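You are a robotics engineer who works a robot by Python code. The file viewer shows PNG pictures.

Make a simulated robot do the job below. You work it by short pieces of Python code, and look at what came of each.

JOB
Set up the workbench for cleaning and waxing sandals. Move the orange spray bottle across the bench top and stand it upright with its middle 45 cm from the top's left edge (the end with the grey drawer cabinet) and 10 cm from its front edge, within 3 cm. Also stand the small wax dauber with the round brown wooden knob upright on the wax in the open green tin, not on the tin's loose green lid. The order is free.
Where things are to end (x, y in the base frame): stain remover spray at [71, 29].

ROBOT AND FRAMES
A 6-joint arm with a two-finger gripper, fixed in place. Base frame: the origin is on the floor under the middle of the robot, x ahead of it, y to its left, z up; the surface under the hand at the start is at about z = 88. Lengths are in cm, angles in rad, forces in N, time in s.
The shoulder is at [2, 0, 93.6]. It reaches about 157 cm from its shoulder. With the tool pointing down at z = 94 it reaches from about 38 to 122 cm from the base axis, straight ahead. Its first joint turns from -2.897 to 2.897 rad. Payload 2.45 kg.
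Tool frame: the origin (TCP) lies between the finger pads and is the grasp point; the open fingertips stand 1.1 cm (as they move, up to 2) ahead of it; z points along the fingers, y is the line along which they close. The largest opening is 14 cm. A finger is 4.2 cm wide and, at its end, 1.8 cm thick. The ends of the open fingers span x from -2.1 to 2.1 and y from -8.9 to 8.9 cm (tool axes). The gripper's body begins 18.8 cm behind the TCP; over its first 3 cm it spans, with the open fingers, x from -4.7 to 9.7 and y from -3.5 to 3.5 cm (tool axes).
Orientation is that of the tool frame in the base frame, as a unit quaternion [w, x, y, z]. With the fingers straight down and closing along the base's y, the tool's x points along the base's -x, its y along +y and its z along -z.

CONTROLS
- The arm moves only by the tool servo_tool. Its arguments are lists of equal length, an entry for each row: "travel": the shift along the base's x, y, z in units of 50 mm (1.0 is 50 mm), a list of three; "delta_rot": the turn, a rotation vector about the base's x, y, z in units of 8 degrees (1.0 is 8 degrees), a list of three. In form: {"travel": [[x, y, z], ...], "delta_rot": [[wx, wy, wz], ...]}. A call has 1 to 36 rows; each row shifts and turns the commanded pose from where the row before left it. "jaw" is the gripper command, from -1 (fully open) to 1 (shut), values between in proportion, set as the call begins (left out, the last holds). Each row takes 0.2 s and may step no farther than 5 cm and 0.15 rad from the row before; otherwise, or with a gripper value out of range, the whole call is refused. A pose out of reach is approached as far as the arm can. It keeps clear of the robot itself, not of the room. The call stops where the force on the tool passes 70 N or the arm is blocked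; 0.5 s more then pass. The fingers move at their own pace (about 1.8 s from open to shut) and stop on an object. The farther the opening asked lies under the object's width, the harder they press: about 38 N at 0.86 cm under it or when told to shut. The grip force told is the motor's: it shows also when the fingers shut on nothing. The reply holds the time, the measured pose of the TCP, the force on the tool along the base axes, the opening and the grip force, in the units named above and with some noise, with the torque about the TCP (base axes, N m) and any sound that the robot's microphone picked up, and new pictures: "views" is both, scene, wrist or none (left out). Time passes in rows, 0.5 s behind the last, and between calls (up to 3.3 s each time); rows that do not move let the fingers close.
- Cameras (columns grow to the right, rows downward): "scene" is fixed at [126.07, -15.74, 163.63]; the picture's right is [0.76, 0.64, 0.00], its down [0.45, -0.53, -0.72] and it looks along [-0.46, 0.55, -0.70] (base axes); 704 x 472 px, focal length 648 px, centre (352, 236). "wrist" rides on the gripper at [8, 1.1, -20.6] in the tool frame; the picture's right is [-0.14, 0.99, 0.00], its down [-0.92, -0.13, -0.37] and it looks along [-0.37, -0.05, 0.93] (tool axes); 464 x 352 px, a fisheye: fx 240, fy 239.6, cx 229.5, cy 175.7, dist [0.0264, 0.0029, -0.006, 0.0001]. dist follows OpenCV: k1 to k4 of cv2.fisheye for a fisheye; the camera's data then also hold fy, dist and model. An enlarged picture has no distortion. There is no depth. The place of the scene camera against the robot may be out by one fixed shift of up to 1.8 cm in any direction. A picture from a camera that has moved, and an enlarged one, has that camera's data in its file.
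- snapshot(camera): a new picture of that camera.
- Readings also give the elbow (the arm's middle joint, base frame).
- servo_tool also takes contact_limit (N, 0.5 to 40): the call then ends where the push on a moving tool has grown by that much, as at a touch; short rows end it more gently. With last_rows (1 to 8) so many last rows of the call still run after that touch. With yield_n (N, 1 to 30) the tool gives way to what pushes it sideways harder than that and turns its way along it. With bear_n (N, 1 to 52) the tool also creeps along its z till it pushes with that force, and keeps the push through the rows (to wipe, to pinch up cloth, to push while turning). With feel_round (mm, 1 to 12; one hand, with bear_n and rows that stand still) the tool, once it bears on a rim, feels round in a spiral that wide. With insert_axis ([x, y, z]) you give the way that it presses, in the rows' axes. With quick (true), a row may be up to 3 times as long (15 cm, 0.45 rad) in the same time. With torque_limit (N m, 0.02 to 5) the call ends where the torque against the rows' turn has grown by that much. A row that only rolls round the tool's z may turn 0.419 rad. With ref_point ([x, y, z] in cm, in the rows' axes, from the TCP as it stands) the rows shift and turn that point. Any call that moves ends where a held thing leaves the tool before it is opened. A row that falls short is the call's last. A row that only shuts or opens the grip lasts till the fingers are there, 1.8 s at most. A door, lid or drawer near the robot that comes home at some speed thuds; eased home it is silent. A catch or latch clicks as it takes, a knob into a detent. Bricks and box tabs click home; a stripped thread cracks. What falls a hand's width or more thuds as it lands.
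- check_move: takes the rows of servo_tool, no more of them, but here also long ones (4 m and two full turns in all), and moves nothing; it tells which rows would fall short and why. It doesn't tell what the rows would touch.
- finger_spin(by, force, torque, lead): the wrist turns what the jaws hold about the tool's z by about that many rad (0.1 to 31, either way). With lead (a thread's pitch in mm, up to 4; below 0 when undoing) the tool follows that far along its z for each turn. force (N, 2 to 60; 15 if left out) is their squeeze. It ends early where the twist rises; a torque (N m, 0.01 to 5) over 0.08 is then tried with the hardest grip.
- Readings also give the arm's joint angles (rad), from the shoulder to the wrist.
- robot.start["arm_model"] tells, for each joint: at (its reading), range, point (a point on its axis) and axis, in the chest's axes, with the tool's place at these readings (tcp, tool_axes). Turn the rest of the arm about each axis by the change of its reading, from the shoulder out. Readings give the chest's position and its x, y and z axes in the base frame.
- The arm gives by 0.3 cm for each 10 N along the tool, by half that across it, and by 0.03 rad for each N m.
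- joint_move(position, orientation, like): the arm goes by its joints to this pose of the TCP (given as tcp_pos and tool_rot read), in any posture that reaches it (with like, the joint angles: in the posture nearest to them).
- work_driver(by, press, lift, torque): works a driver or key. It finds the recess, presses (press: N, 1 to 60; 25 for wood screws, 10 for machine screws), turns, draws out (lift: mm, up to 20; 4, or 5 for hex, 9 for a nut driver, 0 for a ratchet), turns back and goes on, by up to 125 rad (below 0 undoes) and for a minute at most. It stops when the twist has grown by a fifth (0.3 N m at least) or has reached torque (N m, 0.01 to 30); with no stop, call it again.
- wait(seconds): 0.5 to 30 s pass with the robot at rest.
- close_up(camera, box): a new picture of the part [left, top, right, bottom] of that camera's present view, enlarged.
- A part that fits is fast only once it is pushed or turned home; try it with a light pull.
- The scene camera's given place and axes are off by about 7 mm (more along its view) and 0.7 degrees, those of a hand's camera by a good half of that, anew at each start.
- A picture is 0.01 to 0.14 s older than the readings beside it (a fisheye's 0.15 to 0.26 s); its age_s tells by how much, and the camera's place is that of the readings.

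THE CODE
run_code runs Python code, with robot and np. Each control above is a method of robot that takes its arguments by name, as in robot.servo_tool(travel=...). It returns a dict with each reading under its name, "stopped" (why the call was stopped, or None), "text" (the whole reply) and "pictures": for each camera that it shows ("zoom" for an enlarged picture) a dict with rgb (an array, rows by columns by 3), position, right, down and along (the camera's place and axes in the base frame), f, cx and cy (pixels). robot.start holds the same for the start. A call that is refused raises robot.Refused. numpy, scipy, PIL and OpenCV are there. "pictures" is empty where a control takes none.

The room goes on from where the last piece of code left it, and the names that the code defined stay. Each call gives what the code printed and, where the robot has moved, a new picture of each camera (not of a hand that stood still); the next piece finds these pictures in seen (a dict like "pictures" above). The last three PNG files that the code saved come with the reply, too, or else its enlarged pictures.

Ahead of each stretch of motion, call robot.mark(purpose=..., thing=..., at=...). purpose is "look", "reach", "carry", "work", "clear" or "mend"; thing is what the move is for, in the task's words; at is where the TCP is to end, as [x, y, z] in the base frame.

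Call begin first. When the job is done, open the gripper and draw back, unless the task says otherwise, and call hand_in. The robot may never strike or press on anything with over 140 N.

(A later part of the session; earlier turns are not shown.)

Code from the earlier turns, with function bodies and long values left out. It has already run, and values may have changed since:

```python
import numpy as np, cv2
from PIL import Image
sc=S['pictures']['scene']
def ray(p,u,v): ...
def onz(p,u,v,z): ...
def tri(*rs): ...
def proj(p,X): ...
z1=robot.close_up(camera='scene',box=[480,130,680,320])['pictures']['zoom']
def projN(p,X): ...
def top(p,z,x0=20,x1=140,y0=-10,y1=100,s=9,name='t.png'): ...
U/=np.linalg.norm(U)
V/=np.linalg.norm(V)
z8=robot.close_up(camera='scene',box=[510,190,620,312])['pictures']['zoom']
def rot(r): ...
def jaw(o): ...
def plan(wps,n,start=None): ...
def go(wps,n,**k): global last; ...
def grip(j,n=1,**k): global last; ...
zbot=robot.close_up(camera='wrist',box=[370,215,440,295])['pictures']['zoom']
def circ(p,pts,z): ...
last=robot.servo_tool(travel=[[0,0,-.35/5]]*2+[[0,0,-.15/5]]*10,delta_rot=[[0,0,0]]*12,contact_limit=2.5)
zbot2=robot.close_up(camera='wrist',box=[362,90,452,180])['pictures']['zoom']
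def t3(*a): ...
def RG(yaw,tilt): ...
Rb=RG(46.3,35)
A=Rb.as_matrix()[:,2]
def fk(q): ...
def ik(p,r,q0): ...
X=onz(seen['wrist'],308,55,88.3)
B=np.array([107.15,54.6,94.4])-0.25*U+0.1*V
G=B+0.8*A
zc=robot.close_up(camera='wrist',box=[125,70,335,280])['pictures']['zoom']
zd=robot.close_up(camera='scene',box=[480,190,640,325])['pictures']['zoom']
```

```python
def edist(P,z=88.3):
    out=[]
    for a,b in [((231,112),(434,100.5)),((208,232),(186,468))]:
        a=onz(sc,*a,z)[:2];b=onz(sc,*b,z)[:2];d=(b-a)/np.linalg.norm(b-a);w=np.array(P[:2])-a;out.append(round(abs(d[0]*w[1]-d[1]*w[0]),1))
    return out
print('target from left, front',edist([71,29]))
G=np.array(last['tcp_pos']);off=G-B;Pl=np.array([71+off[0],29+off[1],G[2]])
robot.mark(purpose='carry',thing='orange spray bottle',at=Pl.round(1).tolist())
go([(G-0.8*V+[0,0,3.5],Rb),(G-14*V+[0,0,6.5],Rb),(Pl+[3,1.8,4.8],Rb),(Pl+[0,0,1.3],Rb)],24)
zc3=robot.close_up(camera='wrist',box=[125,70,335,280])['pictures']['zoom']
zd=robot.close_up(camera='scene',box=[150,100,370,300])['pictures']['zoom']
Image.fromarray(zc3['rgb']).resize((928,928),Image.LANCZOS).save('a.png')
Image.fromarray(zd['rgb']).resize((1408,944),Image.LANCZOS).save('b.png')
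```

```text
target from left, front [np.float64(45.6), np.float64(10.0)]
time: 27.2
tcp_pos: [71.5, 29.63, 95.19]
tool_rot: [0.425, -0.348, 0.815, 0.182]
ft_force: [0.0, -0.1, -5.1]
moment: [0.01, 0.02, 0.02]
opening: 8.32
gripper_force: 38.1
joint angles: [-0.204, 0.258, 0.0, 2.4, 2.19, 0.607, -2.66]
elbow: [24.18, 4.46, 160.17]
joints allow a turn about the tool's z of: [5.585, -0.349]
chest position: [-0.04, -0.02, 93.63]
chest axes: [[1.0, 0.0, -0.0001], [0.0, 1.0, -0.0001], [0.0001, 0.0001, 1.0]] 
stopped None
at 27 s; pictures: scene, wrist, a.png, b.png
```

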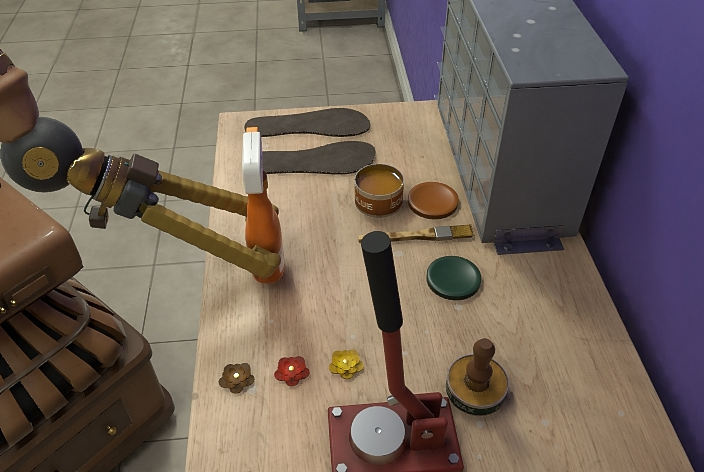

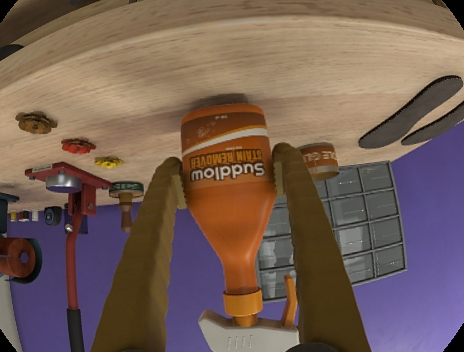

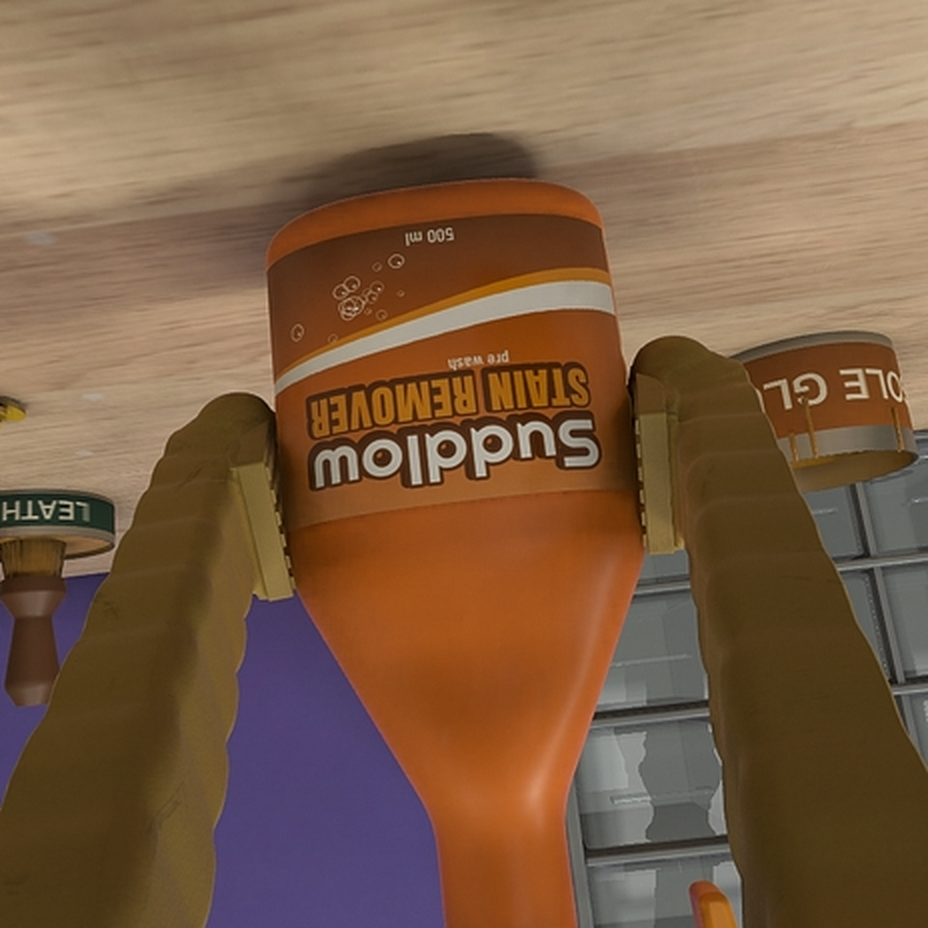

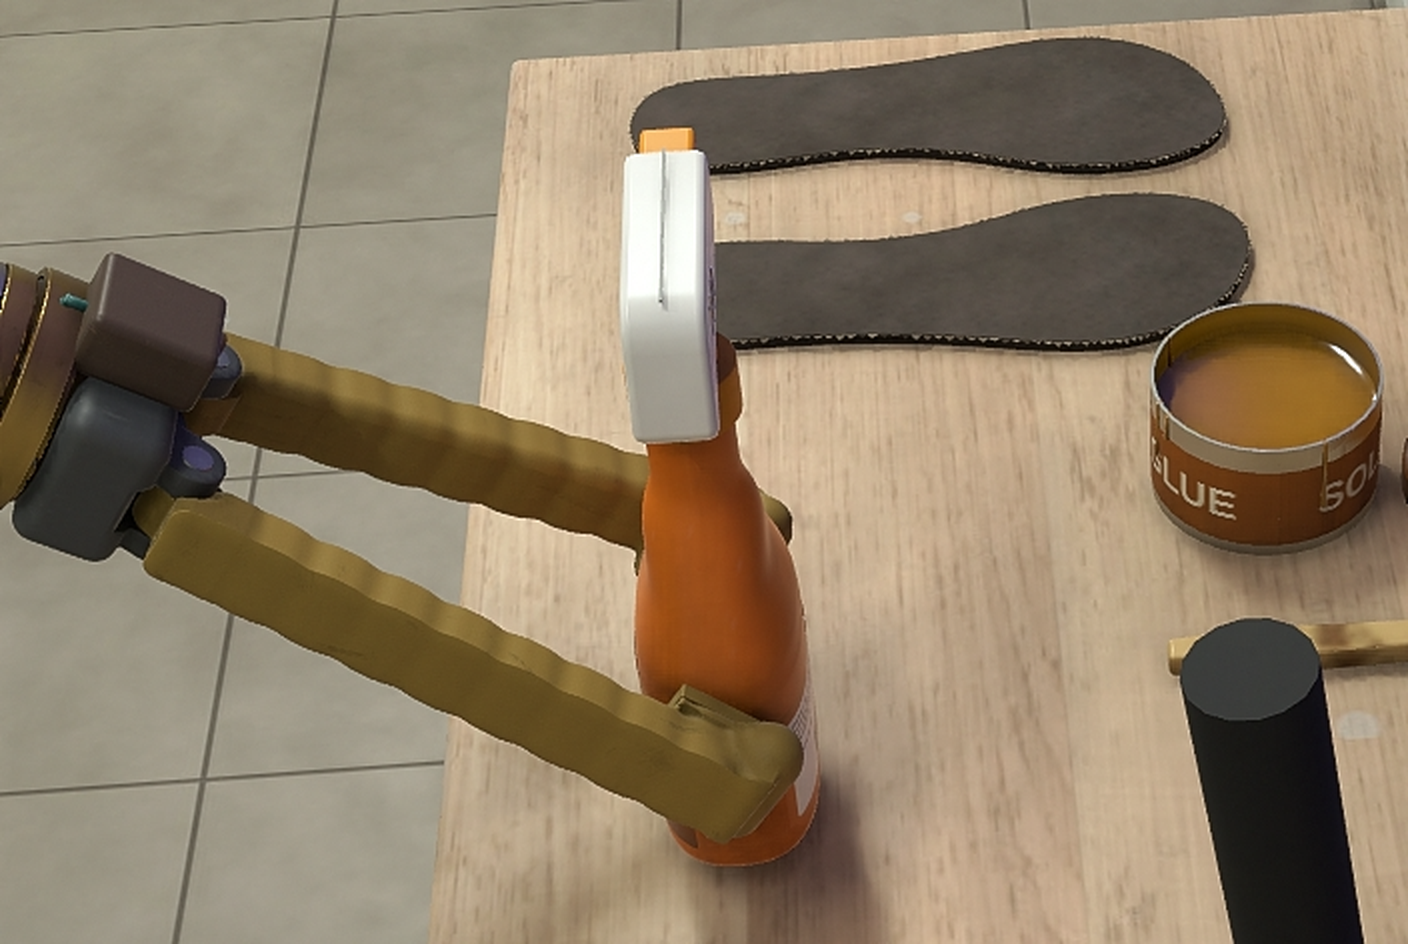

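```python
last=robot.servo_tool(travel=[[0,0,-.35/5]]*2+[[0,0,-.15/5]]*8,delta_rot=[[0,0,0]]*10,contact_limit=5)
print(last['text'])
T=np.array(last['tcp_pos']);OUT=T-11*A+[0,0,5]
rows,pp,rr=plan([(T-6*A+[0,0,.8],Rb),(OUT,Rb)],9)
print(robot.check_move(**rows)['text'],ik(OUT,Rb,np.array(last['joint angles'])))
zc3=robot.close_up(camera='wrist',box=[160,70,300,210])['pictures']['zoom']
```

```text
time: 29.4
tcp_pos: [71.35, 29.51, 93.98]
tool_rot: [0.426, -0.348, 0.815, 0.182]
ft_force: [-0.4, 0.7, -2.8]
moment: [0.01, -0.01, 0.0]
opening: 8.32
gripper_force: 38.2
joint angles: [-0.204, 0.278, 0.0, 2.41, 2.225, 0.628, -2.704]
elbow: [25.41, 4.88, 159.73]
joints allow a turn about the tool's z of: [5.585, -0.175]
chest position: [-0.04, -0.03, 93.63]
chest axes: [[1.0, 0.0, -0.0001], [0.0, 1.0, 0.0], [0.0001, 0.0, 1.0]]
stopped in row 8: the force on the tool changed by as much as was asked; the commanded pose now lies on the row's line, as far along as the tool got
every row is in reach [-0.09  0.03  0.    2.43  1.79  0.58 -2.3 ]
at 29 s; pictures: scene, wrist, 064_zoom.png
```

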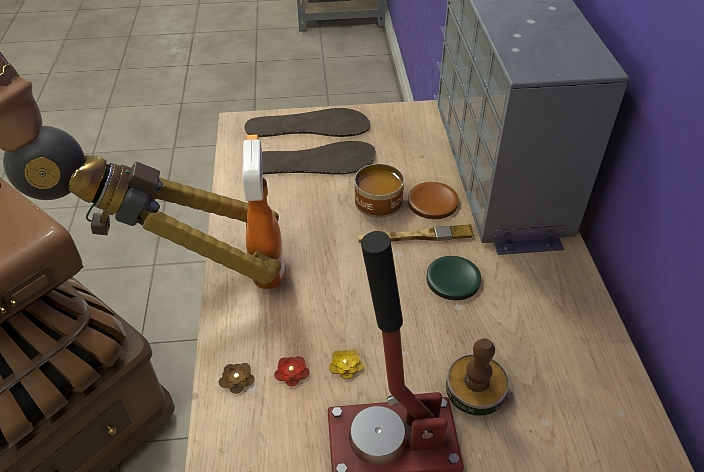

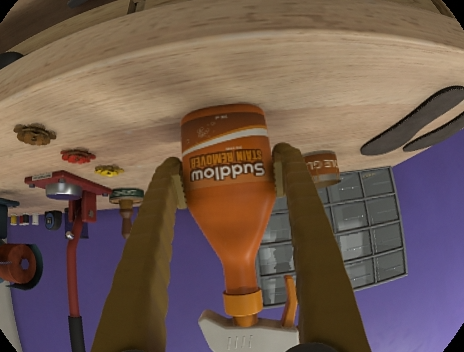

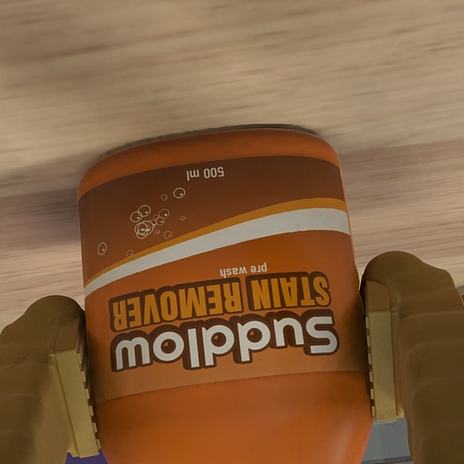

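```python
OUT=T-15*A+[0,0,6]
w=[(T-7*A+[0,0,.8],Rb),(OUT,Rb)]
ck=robot.check_move(**plan(w,10)[0])['text'];print(ck)
assert 'every row' in ck
robot.mark(purpose='clear',thing='orange spray bottle',at=OUT.round(1).tolist())
grip(jaw(11.5))
go(w,10,jaw=-1)
zf=robot.close_up(camera='scene',box=[170,100,370,310])['pictures']['zoom']
zg=robot.close_up(camera='scene',box=[410,320,550,425])['pictures']['zoom']
zh=robot.close_up(camera='wrist',box=[135,40,325,230])['pictures']['zoom']
```

```text
every row is in reach
time: 30.3
tcp_pos: [71.37, 29.52, 93.95]
tool_rot: [0.424, -0.349, 0.816, 0.182]
ft_force: [0.3, 0.1, -0.5]
mean force: [-0.02, 0.08, -0.12]
moment: [0.01, 0.05, 0.0]
opening: 11.53
gripper_force: 0.1
joint angles: [-0.204, 0.278, 0.0, 2.409, 2.222, 0.625, -2.7]
elbow: [25.17, 4.83, 159.36]
joints allow a turn about the tool's z of: [5.585, -0.175]
chest position: [-0.04, -0.03, 93.63]
chest axes: [[1.0, 0.0, -0.0001], [0.0, 1.0, 0.0], [0.0001, 0.0, 1.0]]
time: 32.7
tcp_pos: [62.74, 20.74, 108.72]
tool_rot: [0.424, -0.349, 0.816, 0.181]
ft_force: [0.1, 0.0, 0.1]
moment: [-0.01, 0.04, -0.02]
opening: 14.01
gripper_force: 0.0
joint angles: [-0.04, -0.047, 0.0, 2.435, 1.635, 0.606, -2.154]
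elbow: [3.41, 0.16, 163.64]
joints allow a turn about the tool's z of: [5.061, -0.873]
chest position: [-0.05, -0.03, 93.63]
chest axes: [[1.0, 0.0, 0.0], [0.0, 1.0, 0.0], [0.0, 0.0, 1.0]] 
stopped None
at 33 s; pictures: scene, wrist, 069_zoom.png, 070_zoom.png, 071_zoom.png
```

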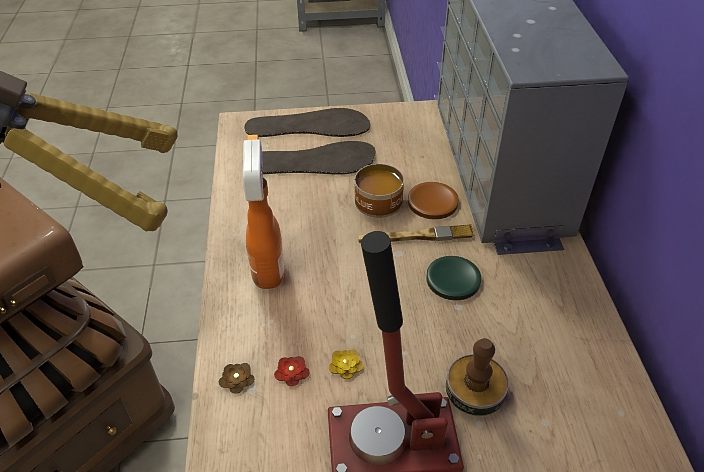

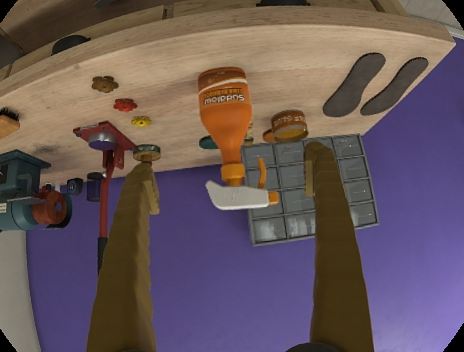

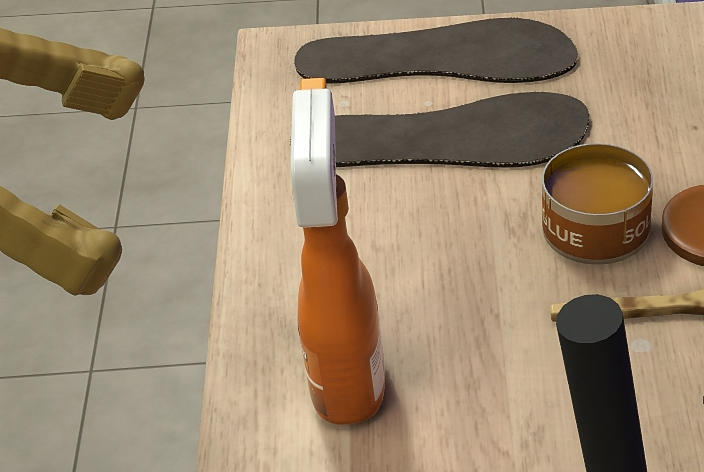

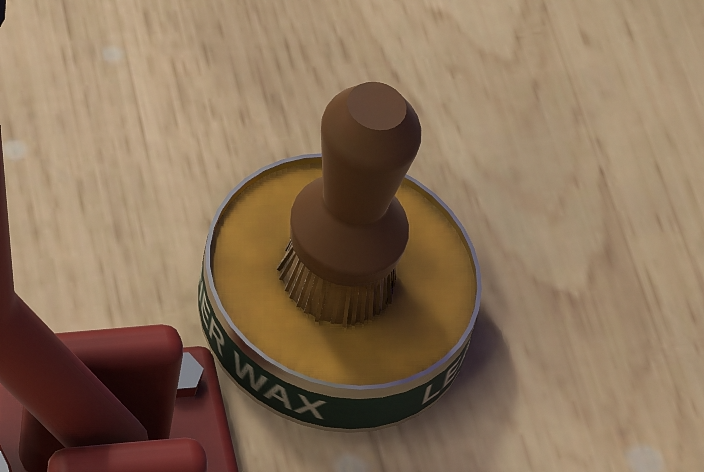

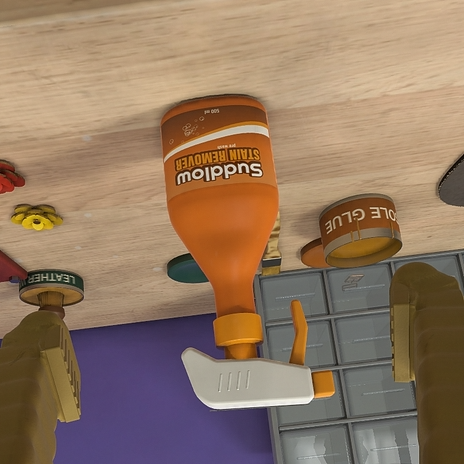

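```python
def axis(*a):
    Am=[];b=[]
    for p,u,v in a:
        o,d=ray(p,u,v);n=np.array([-d[1],d[0]]);Am.append(n);b.append(n@o[:2])
    return np.linalg.solve(Am,b)
c=axis((zf,345,370),(zh,219,165));print(c,edist(c))
s2=robot.snapshot(camera='scene')['pictures']['scene']
Image.fromarray(((s2['rgb'].astype(int)+sc['rgb'])//2).astype('u1')).resize((1056,708)).save('c.png')
```

```text
[70.87 29.  ] [np.float64(45.5), np.float64(9.9)]
at 33 s; pictures: c.png
```

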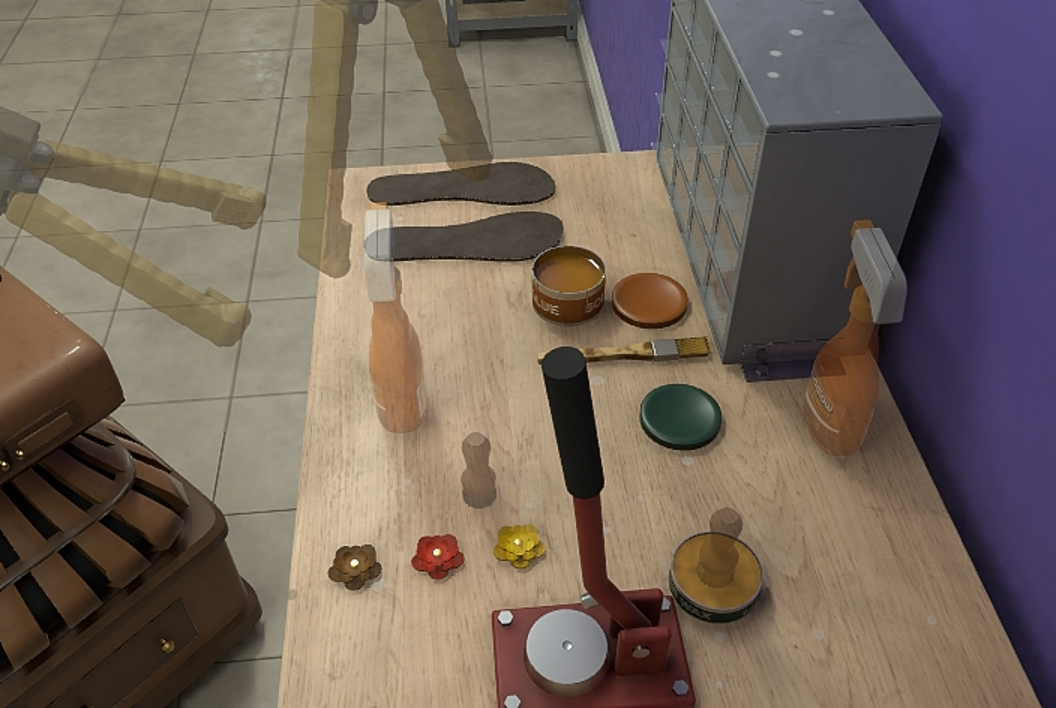

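Request:
hand_in()

```text
Handed in.
```

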